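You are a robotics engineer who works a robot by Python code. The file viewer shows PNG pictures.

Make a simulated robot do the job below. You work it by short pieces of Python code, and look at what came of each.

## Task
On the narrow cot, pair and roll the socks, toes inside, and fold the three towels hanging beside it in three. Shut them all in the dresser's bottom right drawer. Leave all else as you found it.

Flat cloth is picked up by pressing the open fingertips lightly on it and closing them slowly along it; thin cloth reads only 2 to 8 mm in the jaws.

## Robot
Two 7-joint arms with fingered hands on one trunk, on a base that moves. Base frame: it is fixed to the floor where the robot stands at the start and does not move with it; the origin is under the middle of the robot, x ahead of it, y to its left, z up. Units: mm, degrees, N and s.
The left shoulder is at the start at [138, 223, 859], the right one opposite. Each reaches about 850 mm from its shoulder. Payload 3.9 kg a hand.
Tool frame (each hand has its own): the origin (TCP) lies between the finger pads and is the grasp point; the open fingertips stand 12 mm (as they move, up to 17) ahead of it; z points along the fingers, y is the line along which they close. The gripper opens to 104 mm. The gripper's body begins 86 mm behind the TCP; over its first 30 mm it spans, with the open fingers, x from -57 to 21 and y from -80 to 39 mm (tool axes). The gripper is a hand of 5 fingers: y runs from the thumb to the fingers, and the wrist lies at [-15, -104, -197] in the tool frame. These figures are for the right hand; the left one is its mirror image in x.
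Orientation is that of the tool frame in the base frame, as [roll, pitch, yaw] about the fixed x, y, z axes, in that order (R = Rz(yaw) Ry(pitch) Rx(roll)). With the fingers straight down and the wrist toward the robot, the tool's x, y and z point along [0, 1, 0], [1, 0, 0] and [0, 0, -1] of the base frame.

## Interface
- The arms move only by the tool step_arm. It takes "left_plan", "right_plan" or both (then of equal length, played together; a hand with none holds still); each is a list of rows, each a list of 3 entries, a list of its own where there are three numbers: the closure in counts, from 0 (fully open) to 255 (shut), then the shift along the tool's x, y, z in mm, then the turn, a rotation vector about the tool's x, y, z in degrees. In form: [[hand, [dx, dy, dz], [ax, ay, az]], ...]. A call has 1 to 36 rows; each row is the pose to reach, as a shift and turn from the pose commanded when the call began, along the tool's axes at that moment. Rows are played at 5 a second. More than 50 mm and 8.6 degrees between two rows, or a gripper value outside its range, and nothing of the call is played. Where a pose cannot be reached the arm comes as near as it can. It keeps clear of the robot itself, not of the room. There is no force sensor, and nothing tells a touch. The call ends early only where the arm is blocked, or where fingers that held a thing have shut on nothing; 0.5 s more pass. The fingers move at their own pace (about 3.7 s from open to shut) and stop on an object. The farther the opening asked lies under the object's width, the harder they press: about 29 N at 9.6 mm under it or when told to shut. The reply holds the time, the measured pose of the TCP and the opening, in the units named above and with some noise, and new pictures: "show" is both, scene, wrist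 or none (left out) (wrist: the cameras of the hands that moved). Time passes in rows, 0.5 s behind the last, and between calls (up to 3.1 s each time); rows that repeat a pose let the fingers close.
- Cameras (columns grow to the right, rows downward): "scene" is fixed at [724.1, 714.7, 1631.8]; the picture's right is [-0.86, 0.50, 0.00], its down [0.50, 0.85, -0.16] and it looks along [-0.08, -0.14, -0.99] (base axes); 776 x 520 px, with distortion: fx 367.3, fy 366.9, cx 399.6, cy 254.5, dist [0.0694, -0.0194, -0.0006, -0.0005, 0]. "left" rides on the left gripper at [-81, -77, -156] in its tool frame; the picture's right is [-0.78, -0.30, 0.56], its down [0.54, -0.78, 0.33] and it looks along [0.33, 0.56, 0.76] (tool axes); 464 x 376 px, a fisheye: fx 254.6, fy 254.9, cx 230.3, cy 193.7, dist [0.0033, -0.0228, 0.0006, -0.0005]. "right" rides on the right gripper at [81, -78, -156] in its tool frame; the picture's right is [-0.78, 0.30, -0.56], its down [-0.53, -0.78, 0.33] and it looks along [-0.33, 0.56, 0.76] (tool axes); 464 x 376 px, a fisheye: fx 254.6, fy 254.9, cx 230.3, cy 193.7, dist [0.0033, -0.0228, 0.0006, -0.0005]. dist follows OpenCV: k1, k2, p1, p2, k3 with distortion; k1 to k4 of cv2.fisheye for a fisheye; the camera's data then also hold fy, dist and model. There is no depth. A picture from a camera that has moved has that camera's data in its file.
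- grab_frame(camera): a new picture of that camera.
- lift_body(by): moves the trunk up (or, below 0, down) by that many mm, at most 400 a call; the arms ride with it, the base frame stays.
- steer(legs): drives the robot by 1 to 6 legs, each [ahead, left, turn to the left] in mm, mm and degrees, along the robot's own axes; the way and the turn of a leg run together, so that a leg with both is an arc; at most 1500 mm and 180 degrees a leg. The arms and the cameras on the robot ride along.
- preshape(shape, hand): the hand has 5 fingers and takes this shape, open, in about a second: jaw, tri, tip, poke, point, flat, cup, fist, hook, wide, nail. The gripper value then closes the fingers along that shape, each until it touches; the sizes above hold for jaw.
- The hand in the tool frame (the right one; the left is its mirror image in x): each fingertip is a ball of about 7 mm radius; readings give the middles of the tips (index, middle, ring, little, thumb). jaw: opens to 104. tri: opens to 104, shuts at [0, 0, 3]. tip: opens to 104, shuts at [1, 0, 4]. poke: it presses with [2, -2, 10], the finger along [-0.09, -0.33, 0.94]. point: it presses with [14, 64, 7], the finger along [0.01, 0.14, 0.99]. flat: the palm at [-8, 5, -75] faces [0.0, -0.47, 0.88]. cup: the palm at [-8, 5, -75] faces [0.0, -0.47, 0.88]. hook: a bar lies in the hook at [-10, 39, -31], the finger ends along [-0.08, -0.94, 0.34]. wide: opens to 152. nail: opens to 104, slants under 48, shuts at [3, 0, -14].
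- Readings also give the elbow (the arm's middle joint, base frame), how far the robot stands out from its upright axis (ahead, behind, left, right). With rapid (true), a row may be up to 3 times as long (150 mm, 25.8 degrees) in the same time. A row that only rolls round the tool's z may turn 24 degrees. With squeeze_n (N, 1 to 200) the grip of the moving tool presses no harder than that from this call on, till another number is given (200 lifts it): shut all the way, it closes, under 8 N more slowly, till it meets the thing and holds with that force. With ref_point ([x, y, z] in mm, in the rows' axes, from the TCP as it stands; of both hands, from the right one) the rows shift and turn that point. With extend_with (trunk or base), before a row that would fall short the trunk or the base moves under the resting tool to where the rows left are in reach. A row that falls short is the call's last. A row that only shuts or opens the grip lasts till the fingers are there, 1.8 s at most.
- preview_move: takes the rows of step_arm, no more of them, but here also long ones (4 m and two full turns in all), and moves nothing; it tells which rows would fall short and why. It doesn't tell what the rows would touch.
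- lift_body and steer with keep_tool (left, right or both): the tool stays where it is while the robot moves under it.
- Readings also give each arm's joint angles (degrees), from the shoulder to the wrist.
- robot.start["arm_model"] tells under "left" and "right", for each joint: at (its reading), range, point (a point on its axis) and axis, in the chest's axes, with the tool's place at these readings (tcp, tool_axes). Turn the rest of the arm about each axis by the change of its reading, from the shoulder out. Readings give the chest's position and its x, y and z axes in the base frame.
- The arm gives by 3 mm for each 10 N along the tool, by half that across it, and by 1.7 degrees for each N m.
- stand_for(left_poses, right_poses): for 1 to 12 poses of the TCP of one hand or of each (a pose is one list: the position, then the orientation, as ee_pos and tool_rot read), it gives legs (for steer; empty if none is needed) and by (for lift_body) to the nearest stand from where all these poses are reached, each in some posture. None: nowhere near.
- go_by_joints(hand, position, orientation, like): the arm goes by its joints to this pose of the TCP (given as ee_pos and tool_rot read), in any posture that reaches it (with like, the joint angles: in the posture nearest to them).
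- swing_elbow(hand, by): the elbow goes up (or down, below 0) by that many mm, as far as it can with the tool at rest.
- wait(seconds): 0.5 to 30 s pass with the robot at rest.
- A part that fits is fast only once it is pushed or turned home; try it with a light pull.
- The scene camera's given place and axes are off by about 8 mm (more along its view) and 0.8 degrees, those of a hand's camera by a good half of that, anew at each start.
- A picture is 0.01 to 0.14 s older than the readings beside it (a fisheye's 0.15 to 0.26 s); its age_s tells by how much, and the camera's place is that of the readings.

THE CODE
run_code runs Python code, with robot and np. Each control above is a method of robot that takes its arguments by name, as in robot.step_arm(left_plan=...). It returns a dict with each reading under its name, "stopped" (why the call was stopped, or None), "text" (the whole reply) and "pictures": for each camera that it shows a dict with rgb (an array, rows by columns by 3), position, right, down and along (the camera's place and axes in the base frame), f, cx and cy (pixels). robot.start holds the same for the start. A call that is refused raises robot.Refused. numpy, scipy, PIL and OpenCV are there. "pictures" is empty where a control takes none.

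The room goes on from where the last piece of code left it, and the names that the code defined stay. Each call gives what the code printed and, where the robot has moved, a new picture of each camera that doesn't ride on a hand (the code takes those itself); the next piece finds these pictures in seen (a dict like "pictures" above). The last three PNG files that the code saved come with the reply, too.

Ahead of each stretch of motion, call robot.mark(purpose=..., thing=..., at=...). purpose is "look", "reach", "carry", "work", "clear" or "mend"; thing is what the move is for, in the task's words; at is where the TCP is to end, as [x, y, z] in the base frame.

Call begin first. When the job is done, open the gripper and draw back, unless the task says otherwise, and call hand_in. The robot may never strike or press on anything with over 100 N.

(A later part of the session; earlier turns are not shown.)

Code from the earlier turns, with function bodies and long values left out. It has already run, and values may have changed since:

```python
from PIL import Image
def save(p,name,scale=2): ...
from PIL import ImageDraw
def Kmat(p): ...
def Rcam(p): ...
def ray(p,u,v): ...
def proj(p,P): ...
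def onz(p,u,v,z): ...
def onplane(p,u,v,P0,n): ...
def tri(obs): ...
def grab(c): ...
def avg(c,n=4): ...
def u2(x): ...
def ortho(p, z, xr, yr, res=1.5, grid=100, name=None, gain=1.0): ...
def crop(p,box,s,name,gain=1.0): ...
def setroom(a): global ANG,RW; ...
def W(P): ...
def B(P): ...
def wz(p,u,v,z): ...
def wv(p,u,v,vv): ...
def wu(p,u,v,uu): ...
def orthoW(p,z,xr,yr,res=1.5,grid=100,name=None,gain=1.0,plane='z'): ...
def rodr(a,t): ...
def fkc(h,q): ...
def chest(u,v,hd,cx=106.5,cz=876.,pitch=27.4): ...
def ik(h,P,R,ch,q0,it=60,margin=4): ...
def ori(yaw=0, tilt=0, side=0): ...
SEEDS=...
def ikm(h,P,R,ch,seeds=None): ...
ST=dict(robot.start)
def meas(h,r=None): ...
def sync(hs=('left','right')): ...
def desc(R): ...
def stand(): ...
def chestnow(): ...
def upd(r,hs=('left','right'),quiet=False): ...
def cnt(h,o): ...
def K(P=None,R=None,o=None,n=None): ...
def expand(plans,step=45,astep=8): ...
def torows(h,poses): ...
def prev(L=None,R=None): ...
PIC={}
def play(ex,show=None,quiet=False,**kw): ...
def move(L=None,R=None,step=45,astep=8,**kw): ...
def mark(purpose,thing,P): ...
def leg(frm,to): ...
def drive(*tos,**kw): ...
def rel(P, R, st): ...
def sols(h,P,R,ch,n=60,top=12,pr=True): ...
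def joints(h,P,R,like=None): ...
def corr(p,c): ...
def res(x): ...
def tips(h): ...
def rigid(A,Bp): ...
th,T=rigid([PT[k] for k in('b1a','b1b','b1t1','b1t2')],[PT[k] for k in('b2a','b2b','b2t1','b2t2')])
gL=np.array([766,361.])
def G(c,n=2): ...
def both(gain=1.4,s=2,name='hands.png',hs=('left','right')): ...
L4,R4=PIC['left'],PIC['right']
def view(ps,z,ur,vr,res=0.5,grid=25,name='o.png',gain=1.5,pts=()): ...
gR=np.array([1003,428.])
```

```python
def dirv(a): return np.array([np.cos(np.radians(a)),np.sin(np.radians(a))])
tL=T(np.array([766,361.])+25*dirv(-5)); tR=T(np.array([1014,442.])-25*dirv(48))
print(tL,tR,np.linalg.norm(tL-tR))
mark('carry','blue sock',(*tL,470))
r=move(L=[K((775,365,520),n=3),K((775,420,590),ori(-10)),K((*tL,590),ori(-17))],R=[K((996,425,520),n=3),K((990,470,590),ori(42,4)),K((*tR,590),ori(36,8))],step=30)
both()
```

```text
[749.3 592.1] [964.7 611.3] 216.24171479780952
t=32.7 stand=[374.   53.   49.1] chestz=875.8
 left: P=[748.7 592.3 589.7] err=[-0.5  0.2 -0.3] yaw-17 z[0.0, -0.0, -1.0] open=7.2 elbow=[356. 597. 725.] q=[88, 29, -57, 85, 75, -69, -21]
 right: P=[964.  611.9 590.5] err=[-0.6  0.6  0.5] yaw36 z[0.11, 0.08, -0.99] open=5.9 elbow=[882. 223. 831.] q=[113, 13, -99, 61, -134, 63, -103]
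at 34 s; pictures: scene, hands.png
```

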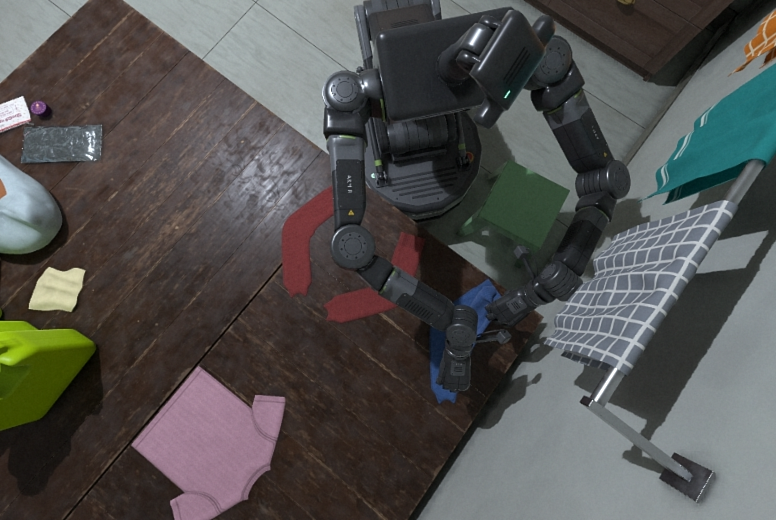

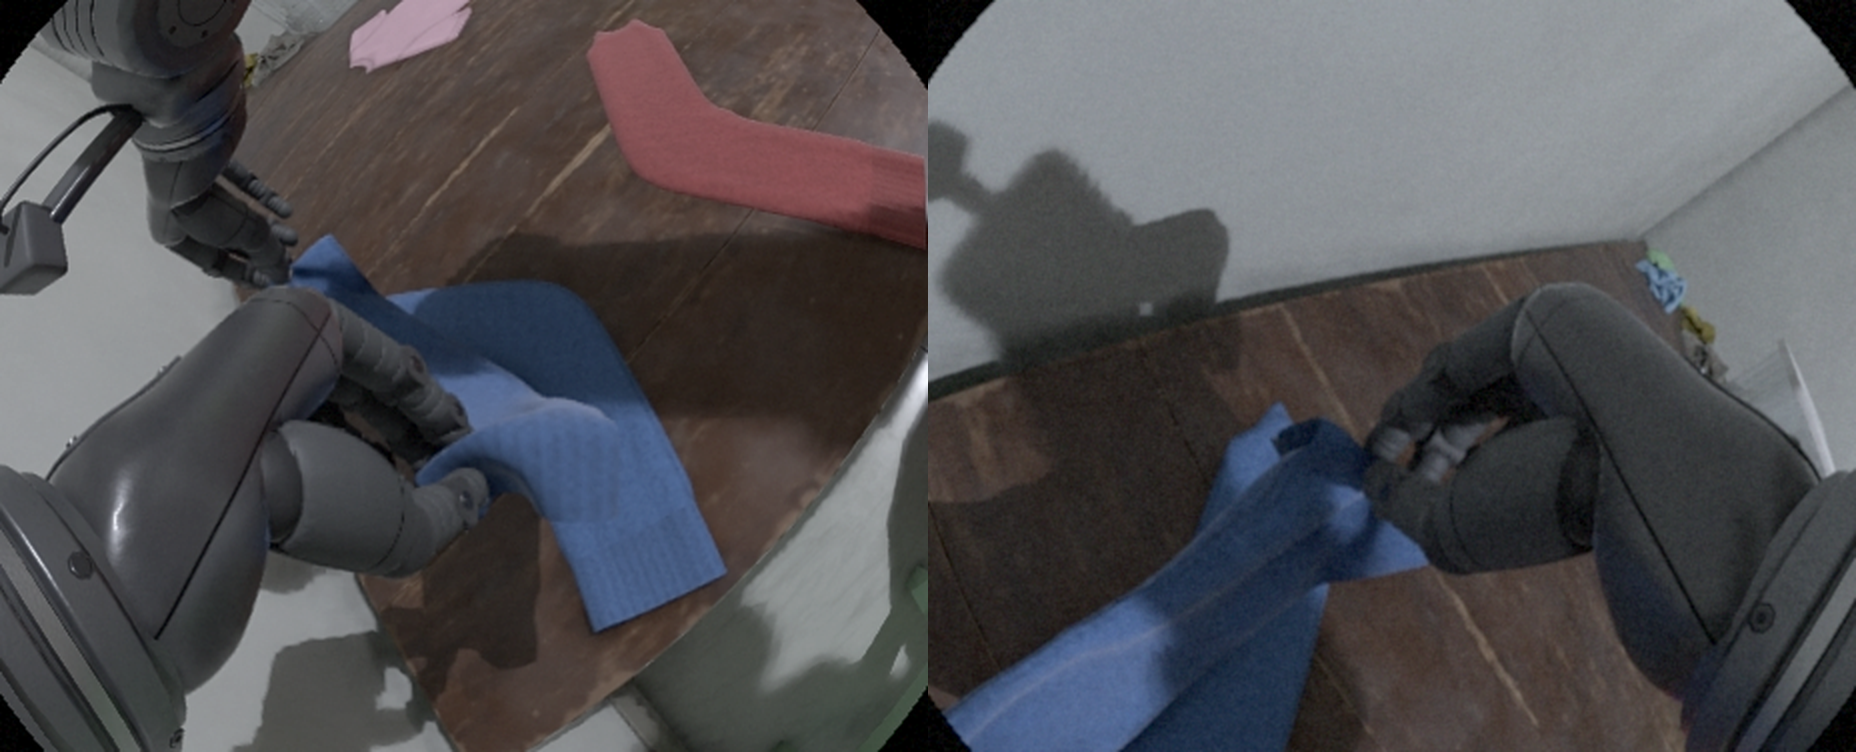

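```python
def sc(box=(400,240,560,420),s=6,name='sc.png',gain=1.6):
    PIC['scene']=G('scene',4); crop(PIC['scene'],box,s,name,gain)
sc()
crop(PIC['left'],(120,100,400,330),5,'l.png',1.5)
crop(PIC['right'],(0,170,280,376),5,'r.png',1.5)
```

```text
at 34 s; pictures: sc.png, l.png, r.png
```

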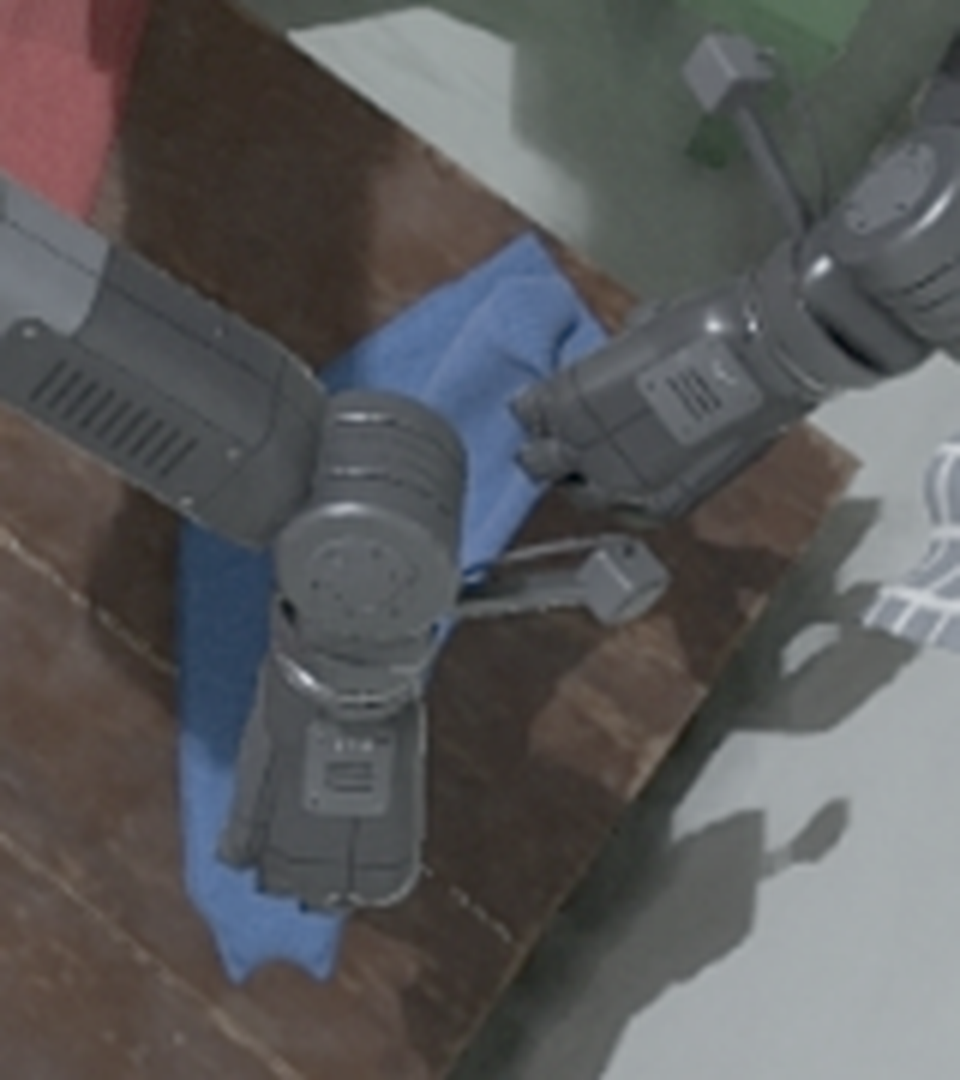

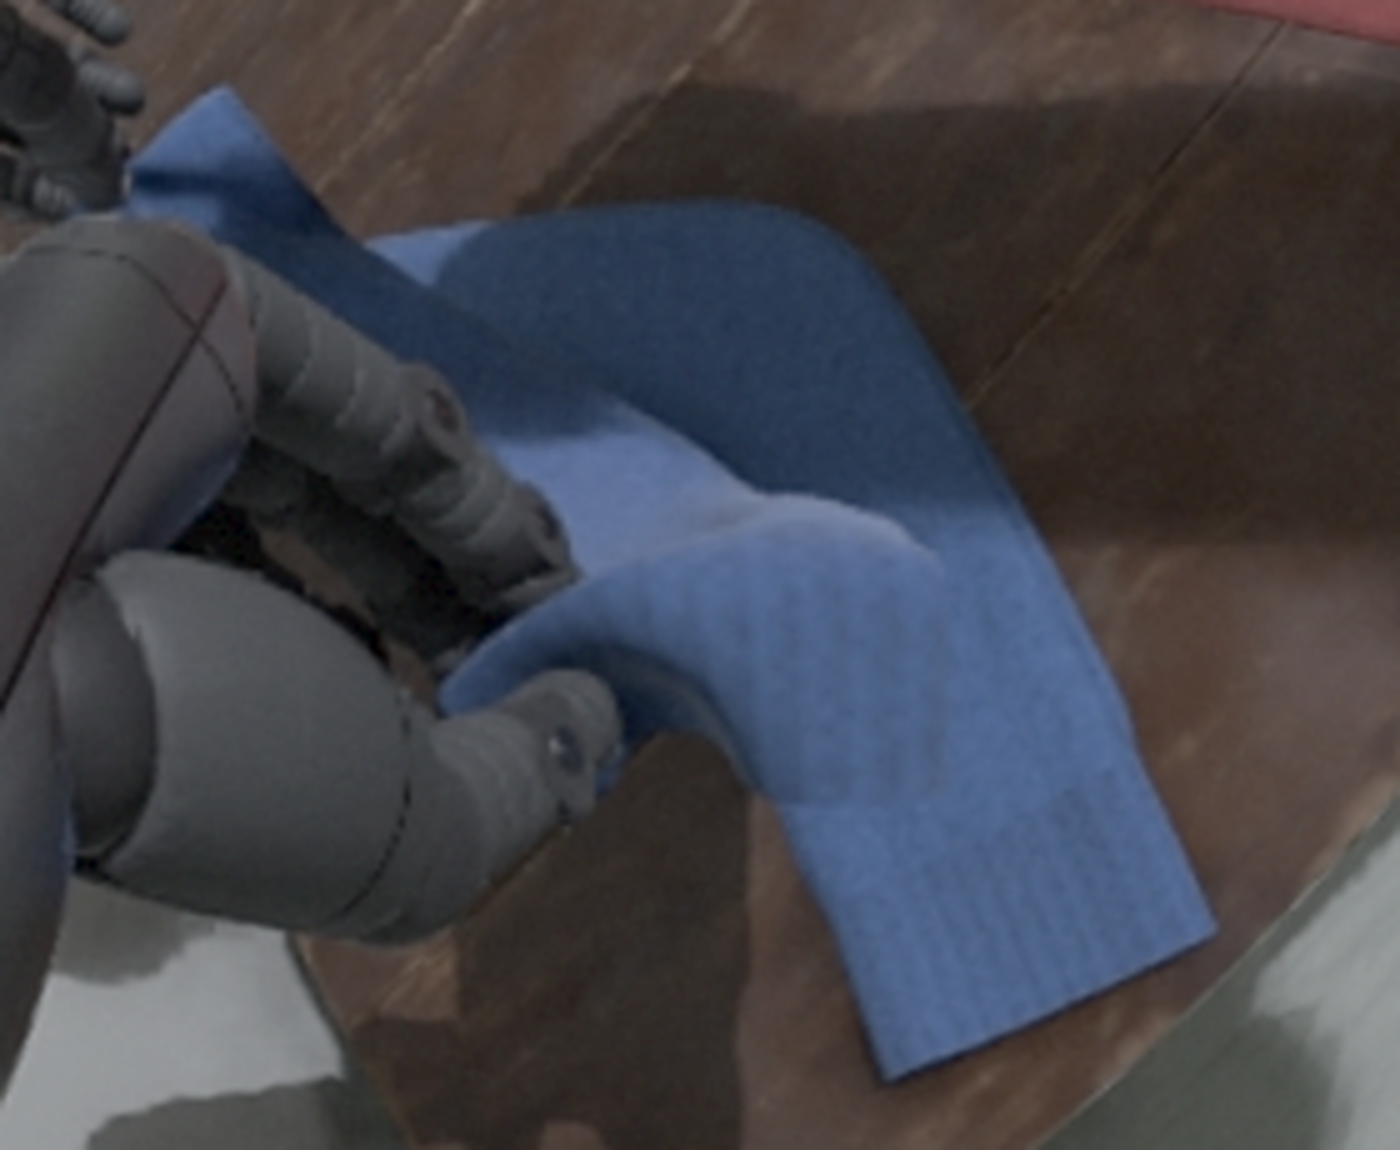

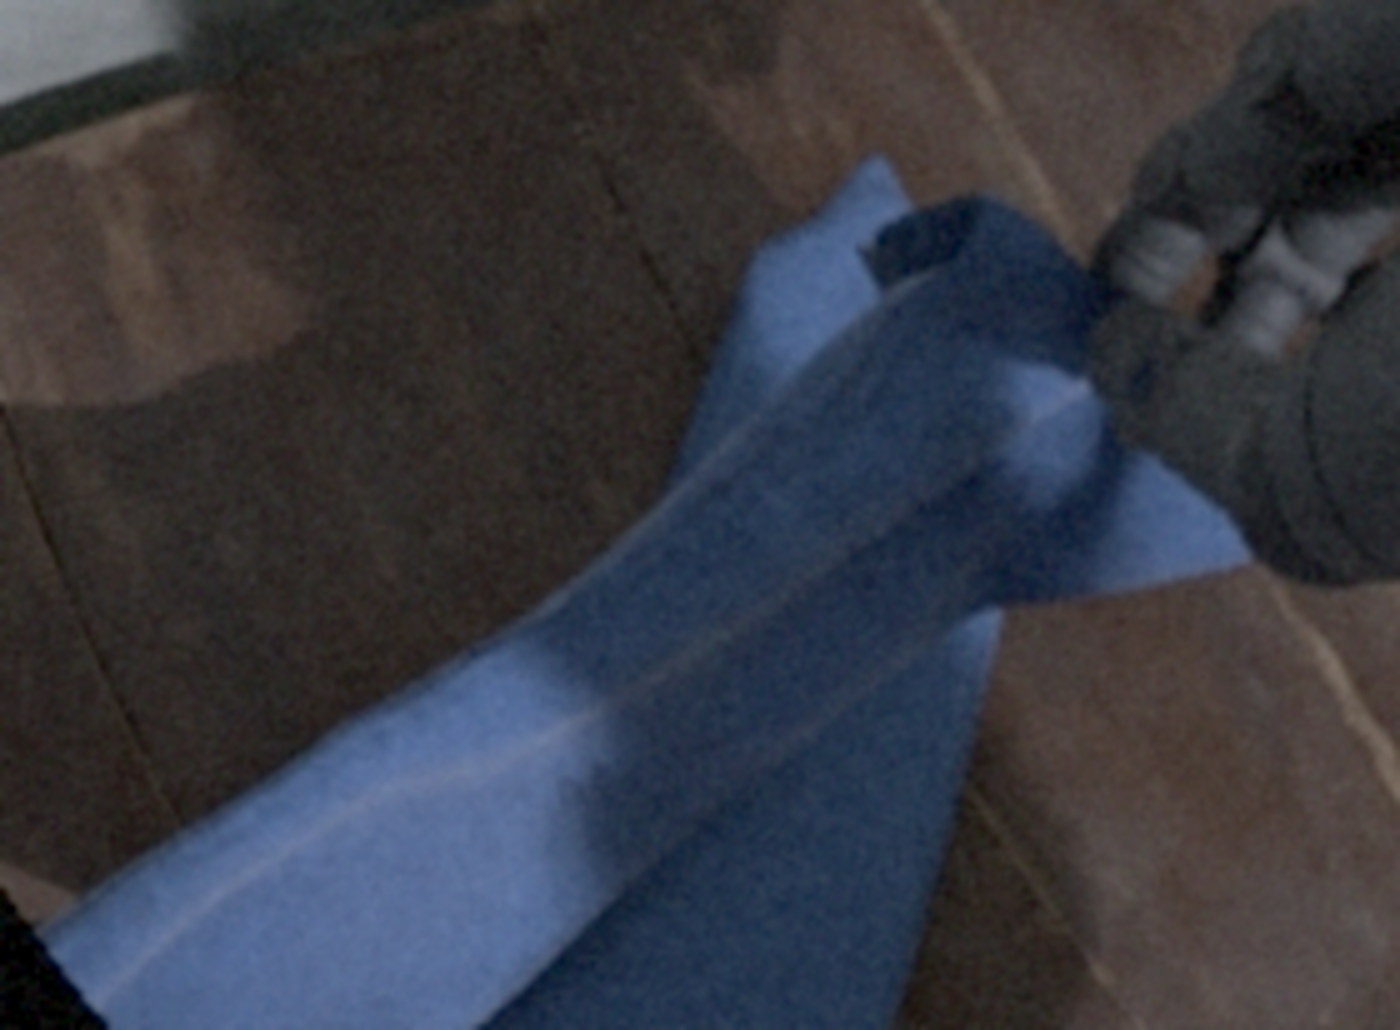

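```python
n_=np.array([-0.09,1.0]); oL=-dirv(-17); oR=dirv(36)
Lk=[K((*(tL-100*n_),588),ori(-17,-5)),K((*(tL-92*n_),568)),K((*(tL-55*n_+5*oL),546),ori(-17,-8)),K((*(tL+12*oL),520),ori(-17,-10)),K((*(tL+5*oL),492),ori(-17,-5)),K((*tL,474),ori(-17,2))]
Rk=[K((*(tR-100*n_),588),ori(36,15)),K((*(tR-92*n_),568)),K((*(tR-50*n_+5*oR),546),ori(36,20)),K((*(tR+16*oR),520),ori(36,22)),K((*(tR+7*oR),492),ori(36,14)),K((*tR,474),ori(36,5))]
r=move(L=Lk,R=Rk,step=22)
both(); sc()
```

```text
t=37.3 stand=[374.   53.1  49.1] chestz=876.0
 left: P=[749.3 592.  473.7] err=[-0.  -0.1 -0.3] yaw-17 z[0.03, -0.01, -1.0] open=7.2 elbow=[349. 572. 678.] q=[78, 26, -60, 76, 74, -56, -32]
 right: P=[964.5 612.5 475. ] err=[-0.2  1.2  1. ] yaw36 z[0.07, 0.05, -1.0] open=5.9 elbow=[849. 244. 774.] q=[103, 6, -104, 44, -134, 50, -103]
at 38 s; pictures: scene, hands.png, sc.png
```

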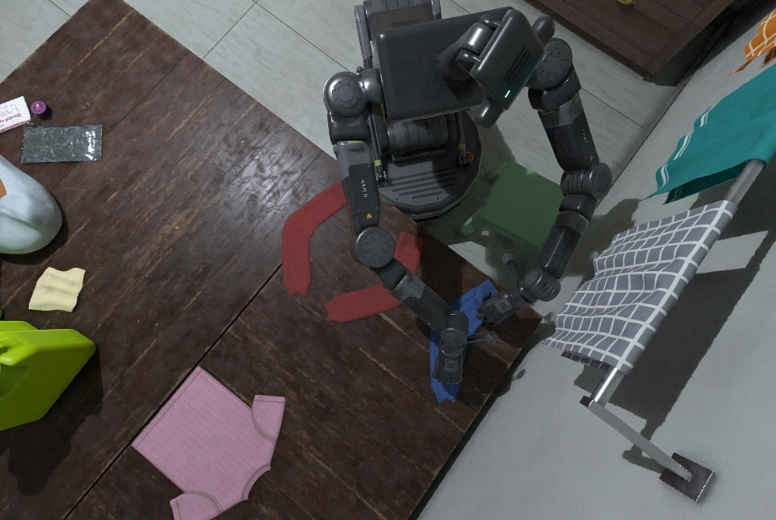

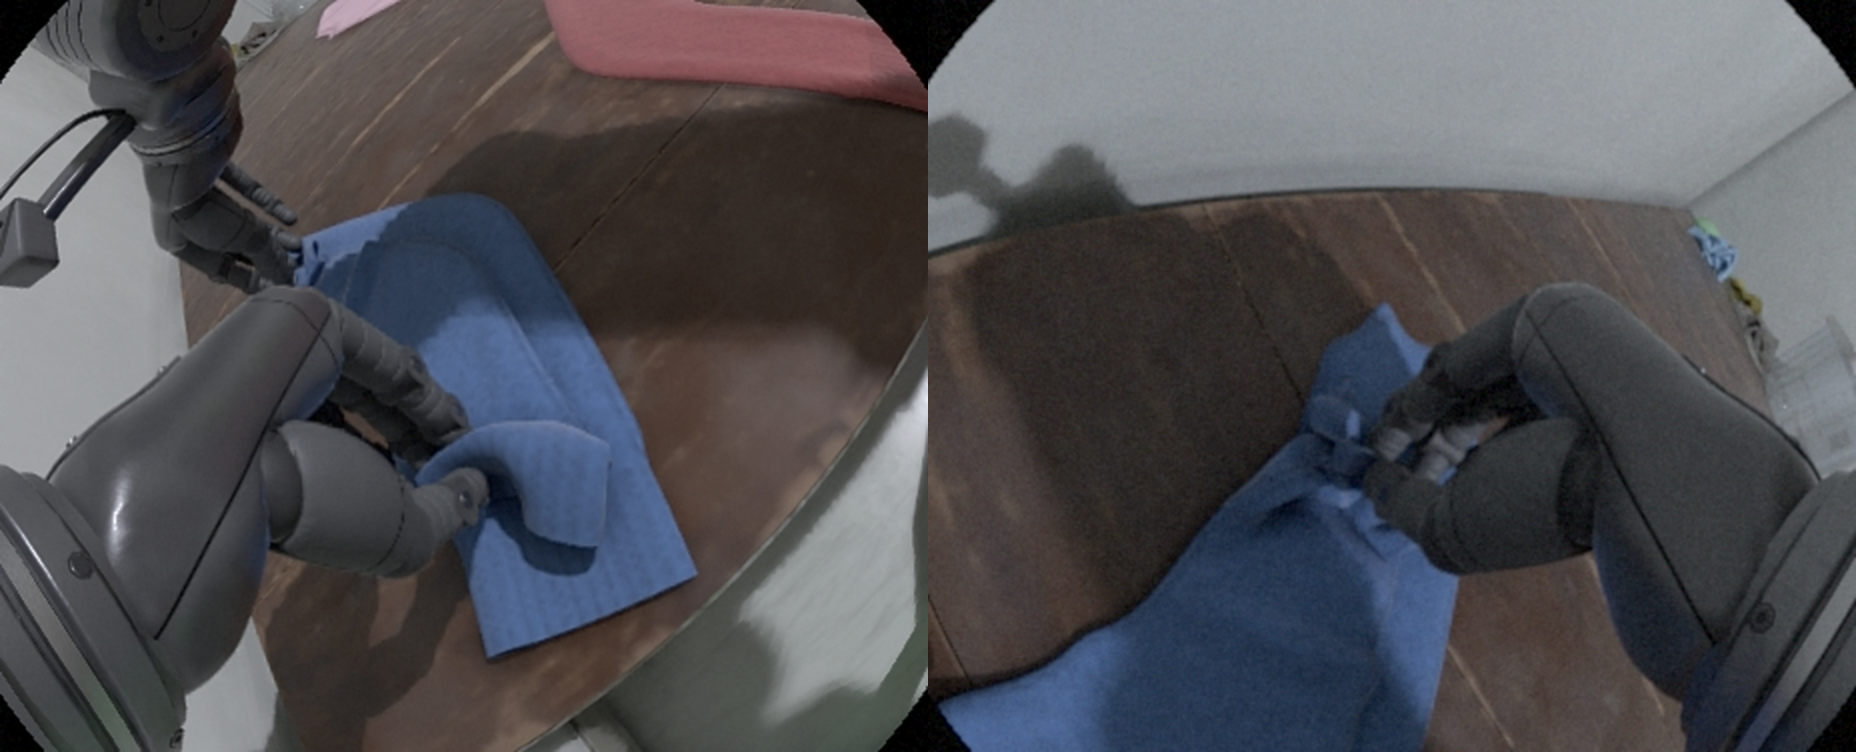

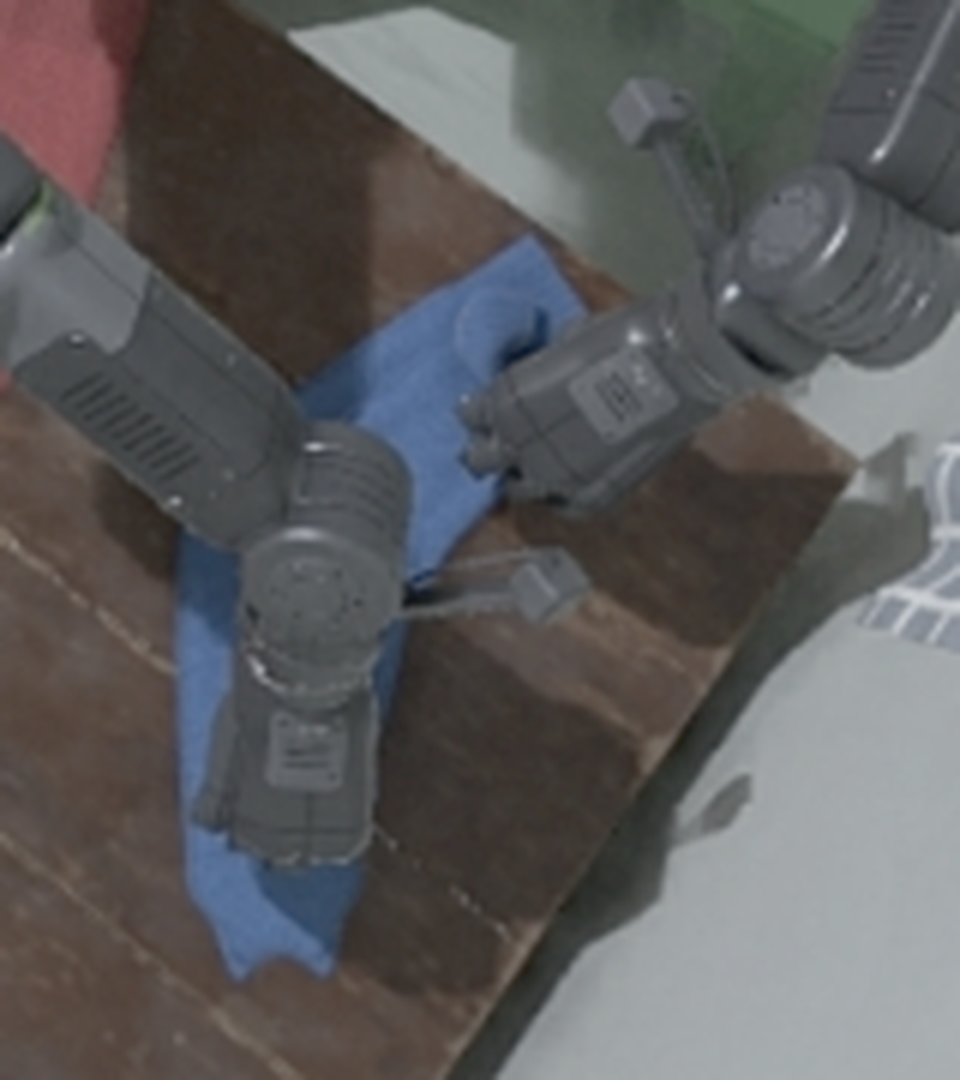

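```python
PIC['right']=G('right',6);PIC['left']=G('left',4)
crop(PIC['right'],(130,140,300,310),7,'r.png',1.9)
crop(PIC['left'],(110,80,270,200),8,'l.png',1.8)
view([PIC['left'],PIC['right']],458,(650,1100),(450,720),0.5,50,gain=1.7)
```

```text
at 38 s; pictures: r.png, l.png, o.png
```

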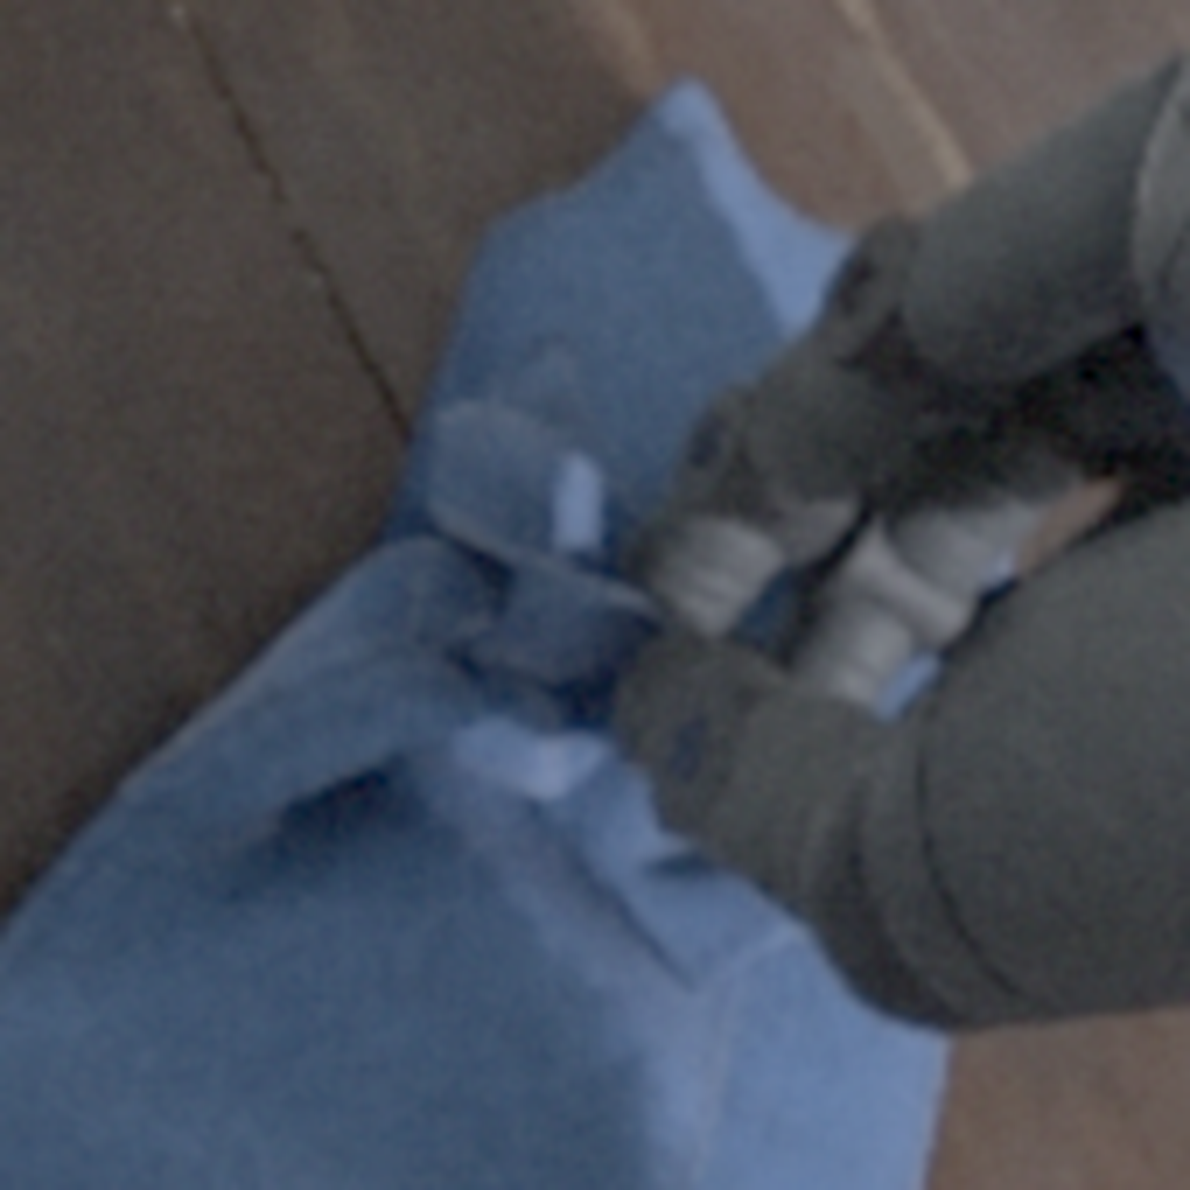

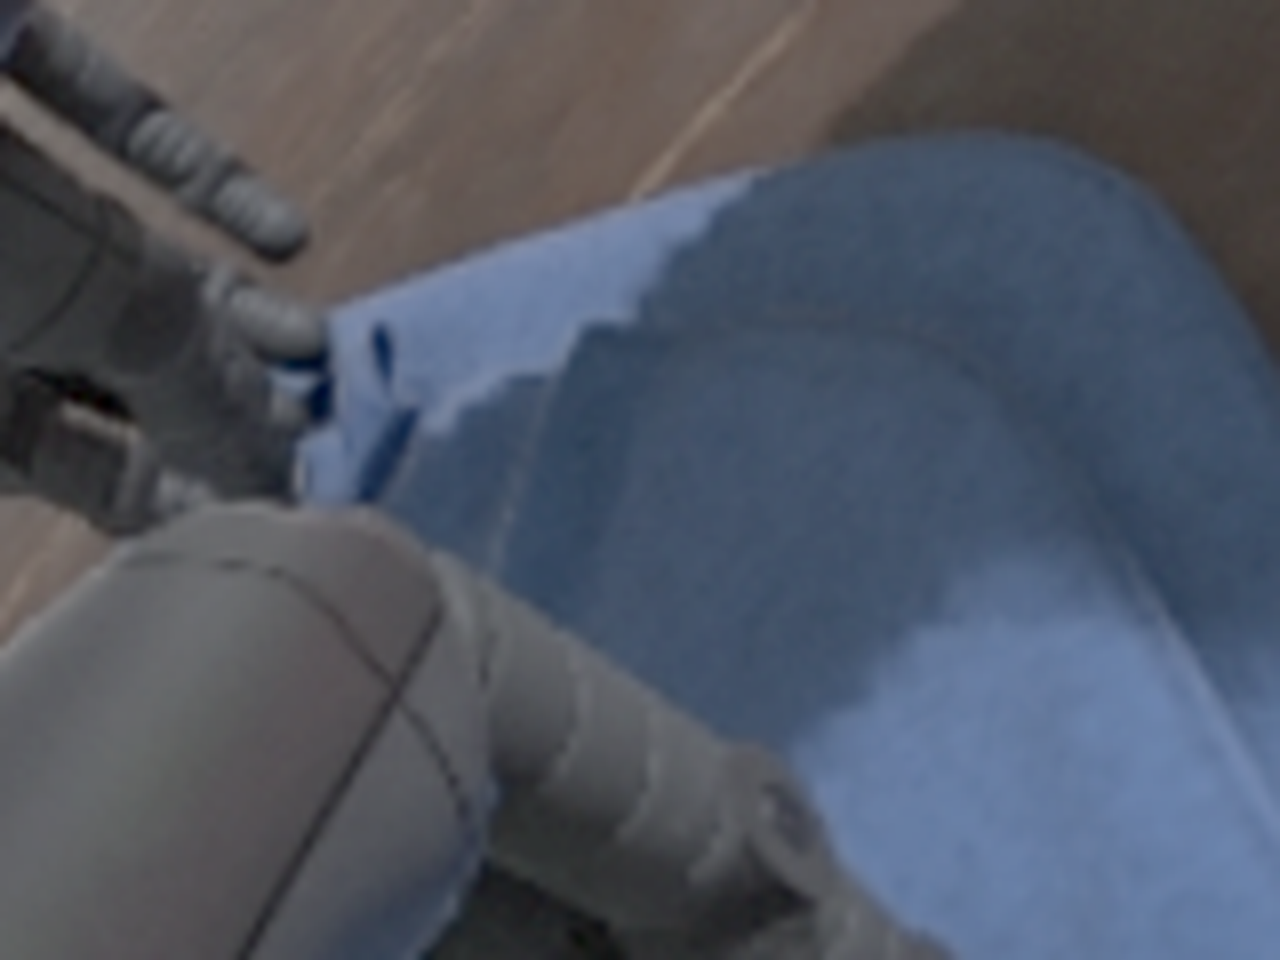

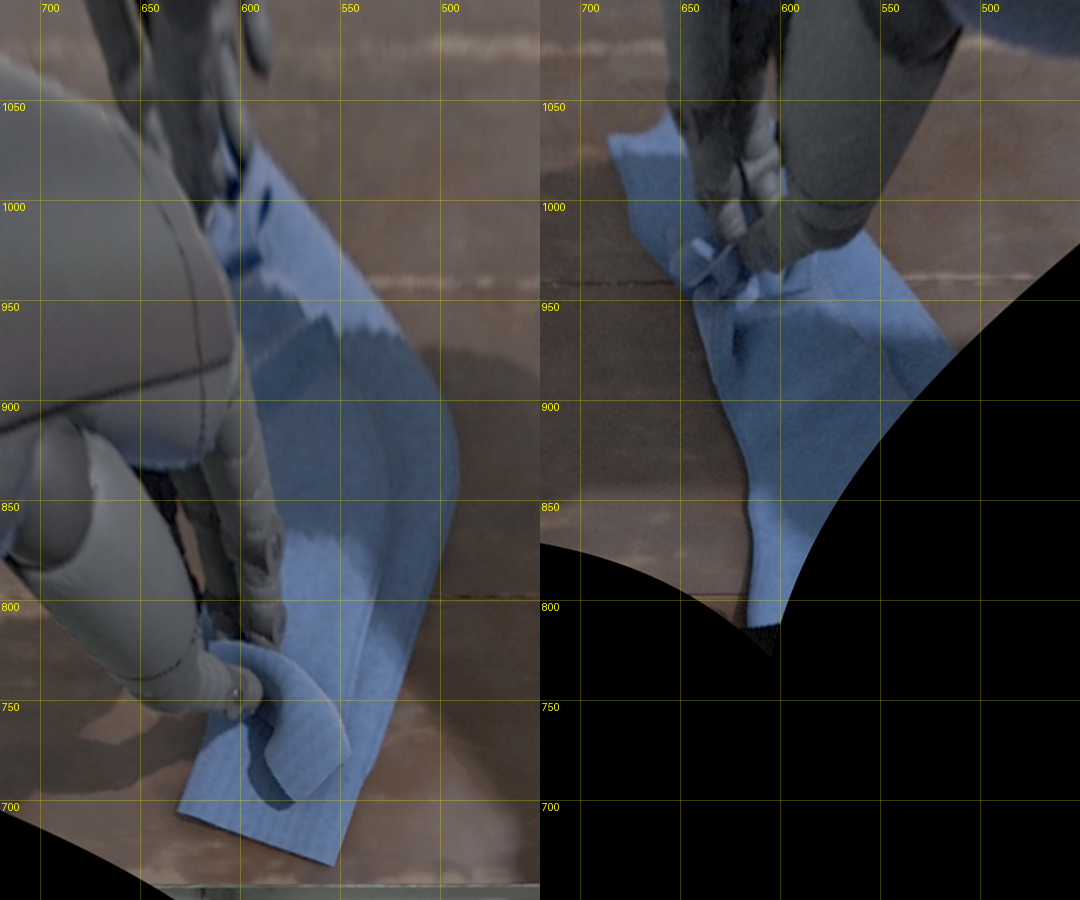

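```python
eL=tL+26*dirv(163); eR=tR+np.array([22,9.])
_=prev(R=[K((*eR,467),ori(34,1))])
mark('clear','blue sock',(*eR,520))
r=move(L=[K((*tL,467),ori(-17,2.5),n=1),K((*eL,466),o=54,n=10),K(n=1),K((*eL,530),n=3)],R=[K((*tR,468),ori(34,1),n=1),K((*eR,467),o=54,n=10),K(n=1),K((*(eR-[8,8]),530),ori(34,4),n=3)])
both(); sc()
view([PIC['left'],PIC['right']],458,(650,1100),(450,720),0.5,50,gain=1.7)
```

```text
every row is in reach
right fingertips at the last pose, as now bent (base frame): [[682.0, 961.0, 464.0], [693.0, 945.0, 467.0], [707.0, 935.0, 467.0], [721.0, 928.0, 480.0], [678.0, 946.0, 468.0]]
t=41.1 stand=[374.   53.   49.1] chestz=875.7
 left: P=[724.1 598.9 529.9] err=[-0.3 -0.7 -0.1] yaw-17 z[0.04, -0.01, -1.0] open=53.5 elbow=[321. 590. 700.] q=[81, 33, -58, 86, 76, -61, -28]
 right: P=[978.7 613.2 530.3] err=[0.  0.9 0.3] yaw34 z[0.06, 0.04, -1.0] open=54.0 elbow=[862. 241. 805.] q=[109, 8, -102, 47, -128, 56, -106]
at 41 s; pictures: scene, hands.png, sc.png, o.png
```

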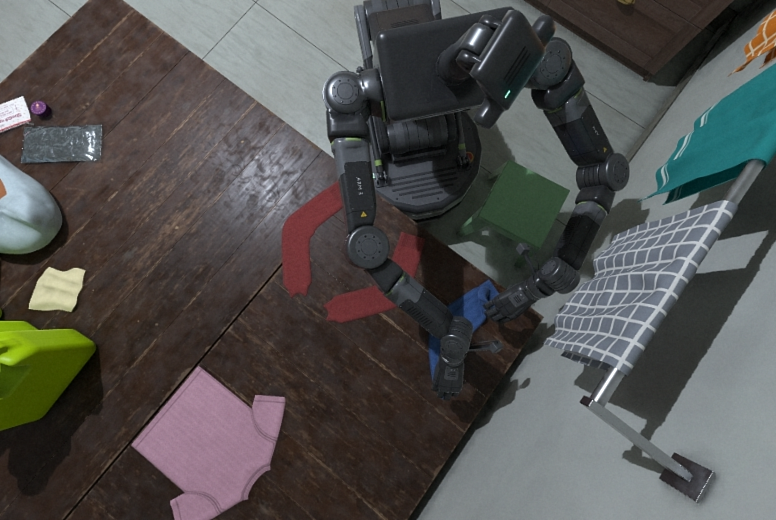

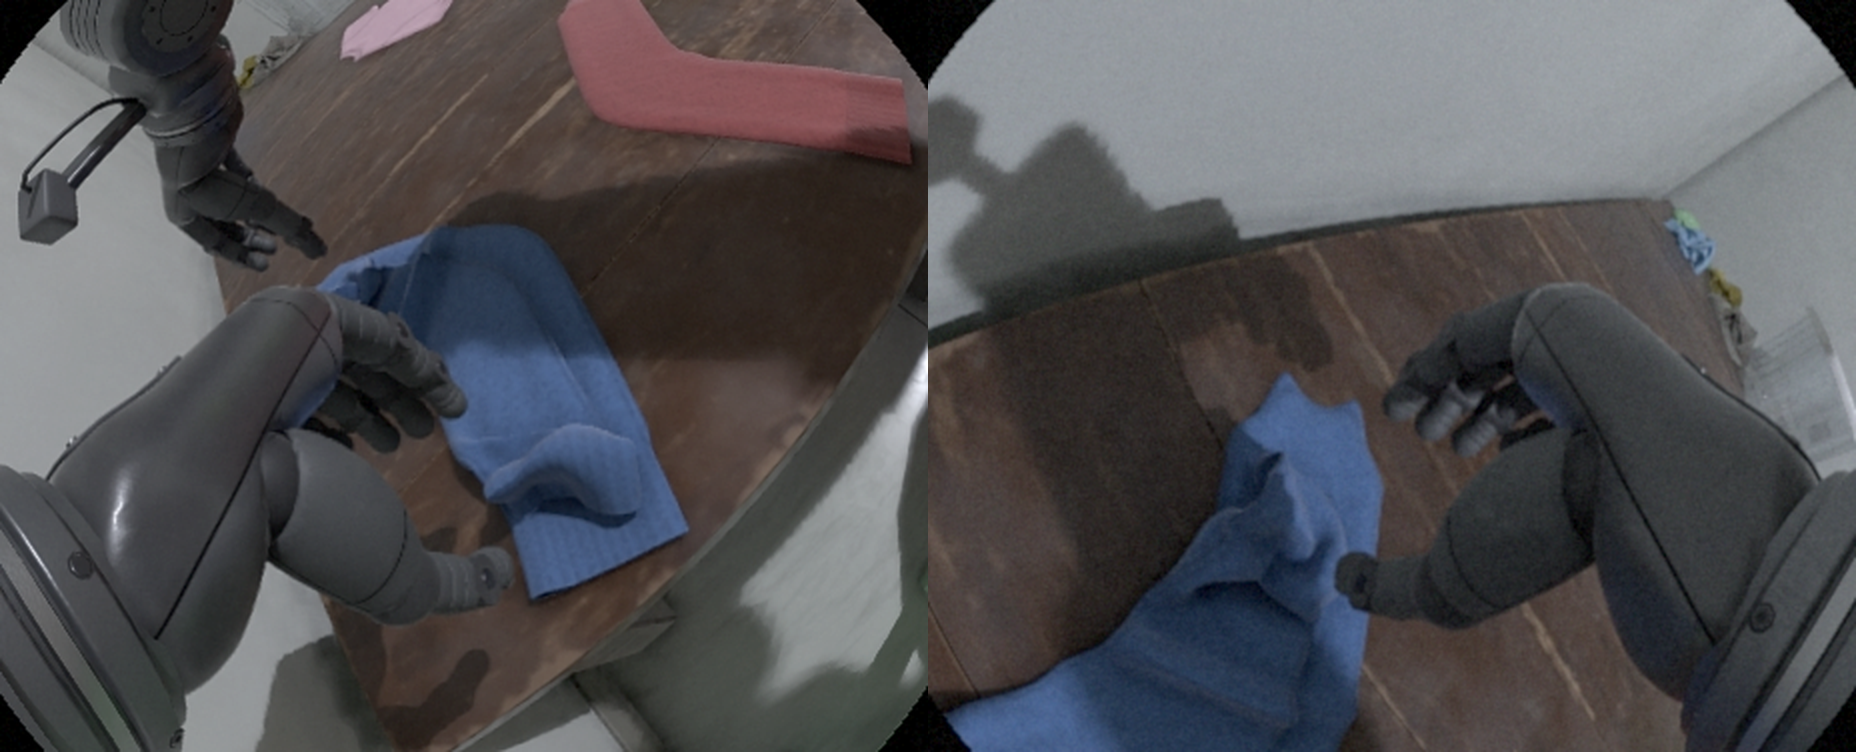

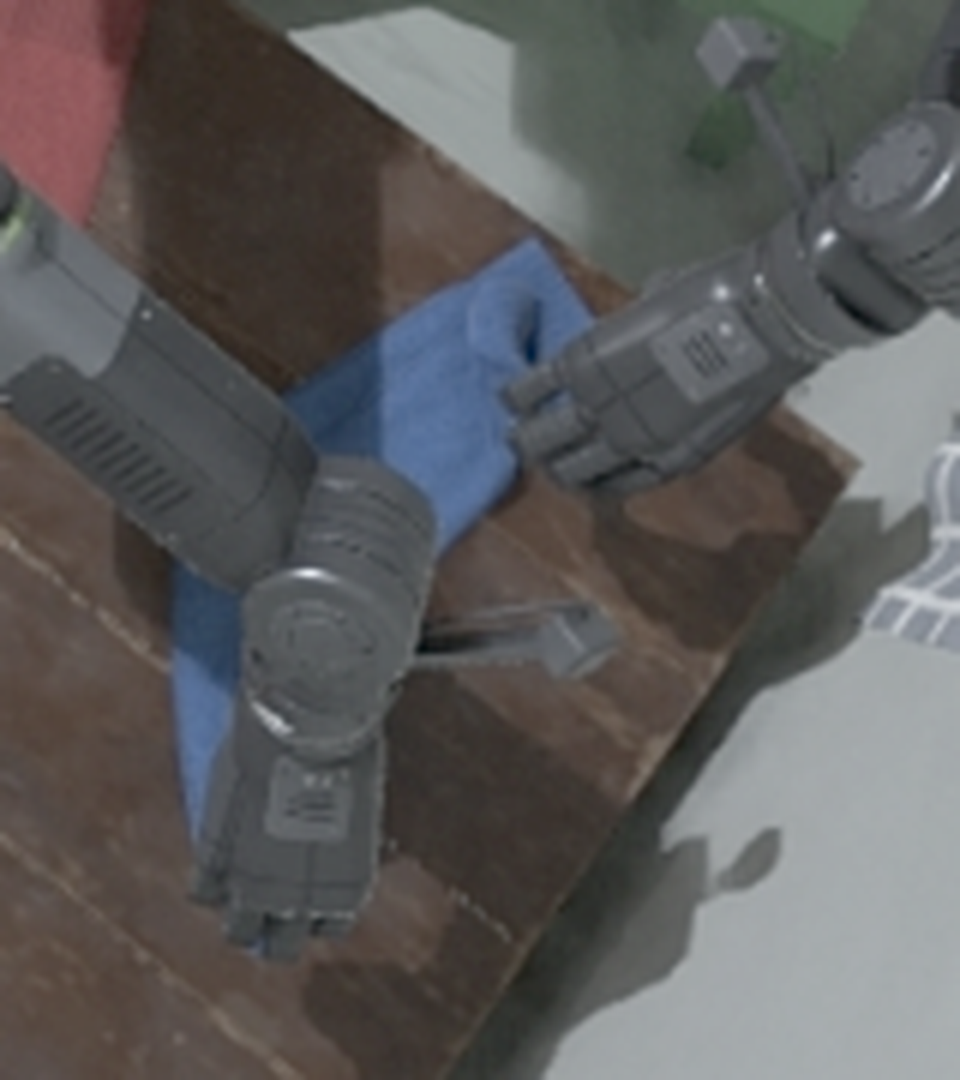

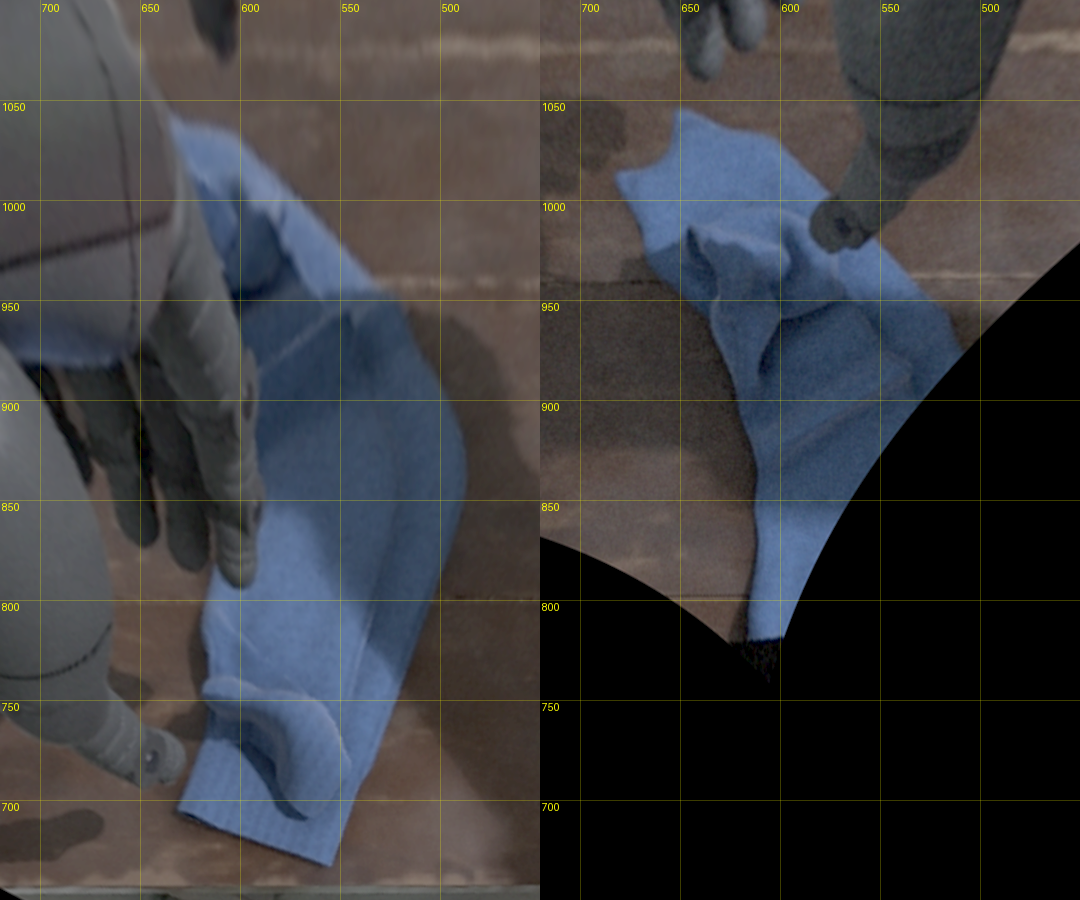

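```python
def tiltrange(h,P,yaw,ch,q0):
    q,e_,_=ikm(h,P,ori(yaw,20),ch,[q0]+SEEDS[h])
    if e_>1: return None
    out=[]
    for sg in (-1,1):
        qq=q;t=20
        while abs(t)<90:
            q2,e_,_=ik(h,P,ori(yaw,t+5*sg),ch,qq)
            if e_>1: break
            qq=q2;t+=5*sg
        out.append(t)
    return out
qL=[84,13,-68,100,40,-70,20]; qR=[104,30,-104,70,-135,45,-110]
path=[((1000,640,475),38),((950,600,475),36),((890,560,480),15),((820,560,480),-12),((750,580,480),-17)]
for h,hd in [('left',-15),('left',0),('left',15),('right',50),('right',65),('right',80)]:
    ch=chest(378,55,hd); print(h,hd,[tiltrange(h,P,y,ch,qL if h=='left' else qR) for P,y in path])
print('red')
path=[((1050,215,475),-40),((1000,260,475),-38),((920,310,480),-15),((830,305,480),12),((750,285,480),15)]
for h,hd in [('left',-25),('left',-10),('left',5),('right',15),('right',30),('right',45)]:
    ch=chest(378,55,hd); print(h,hd,[tiltrange(h,P,y,ch,qL if h=='left' else qR) for P,y in path])
```

```text
left -15 [[-30, 85], [-45, 90], [-60, 40], [-80, 40], [-90, 40]]
left 0 [[-30, 85], [-45, 90], [-65, 85], [-75, 90], [-85, 40]]
left 15 [[-20, 80], [-35, 90], [-55, 90], [-75, 90], [-90, 90]]
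right 50 [[5, 35], [-15, 30], [-35, 55], [-70, 25], None]
right 65 [[-15, 25], [-30, 25], [-55, 55], [-90, 45], [-90, 35]]
right 80 [[-25, 20], [-40, 90], [-65, 45], [-90, 40], [-90, 35]]
red
left -25 [[-70, 90], [-55, 25], [-60, 90], [20, 90], None]
left -10 [[-55, 90], [-70, 90], [-90, 90], [20, 90], None]
left 5 [[-40, 85], [-55, 90], [-75, 90], [-90, 90], None]
right 15 [[-50, 30], [-60, 20], [-60, 25], [-60, 30], [-80, 20]]
right 30 [[-75, 50], [-85, 45], [-80, 40], [-85, 35], [-90, 25]]
right 45 [[-90, 45], [-90, 40], [-90, 35], [-90, 25], [-90, 20]]
at 41 s; pictures: none, as the robot has not moved
```

```python
mark('reach','blue socks',(990,630,520))
r=drive((376,55,3),keep_tool='left')
sc((400,250,530,420),7)
view([PIC['scene']],458,(650,1150),(-120,720),0.7,50,gain=1.7)
```

```text
t=52.4 stand=[374.9  53.2   3.5] chestz=876.1
 left: P=[724.7 598.6 529.6] err=[0. 0. 0.] yaw-17 z[0.04, -0.02, -1.0] open=53.5 elbow=[404. 592. 931.] q=[74, 112, -90, 108, 153, -19, -79]
 right: P=[1197.4    5.6  530.6] err=[0. 0. 0.] yaw-12 z[0.07, -0.02, -1.0] open=54.0 elbow=[ 848. -167.  804.] q=[108, 8, -102, 46, -128, 55, -107]
at 55 s; pictures: scene, sc.png, o.png
```

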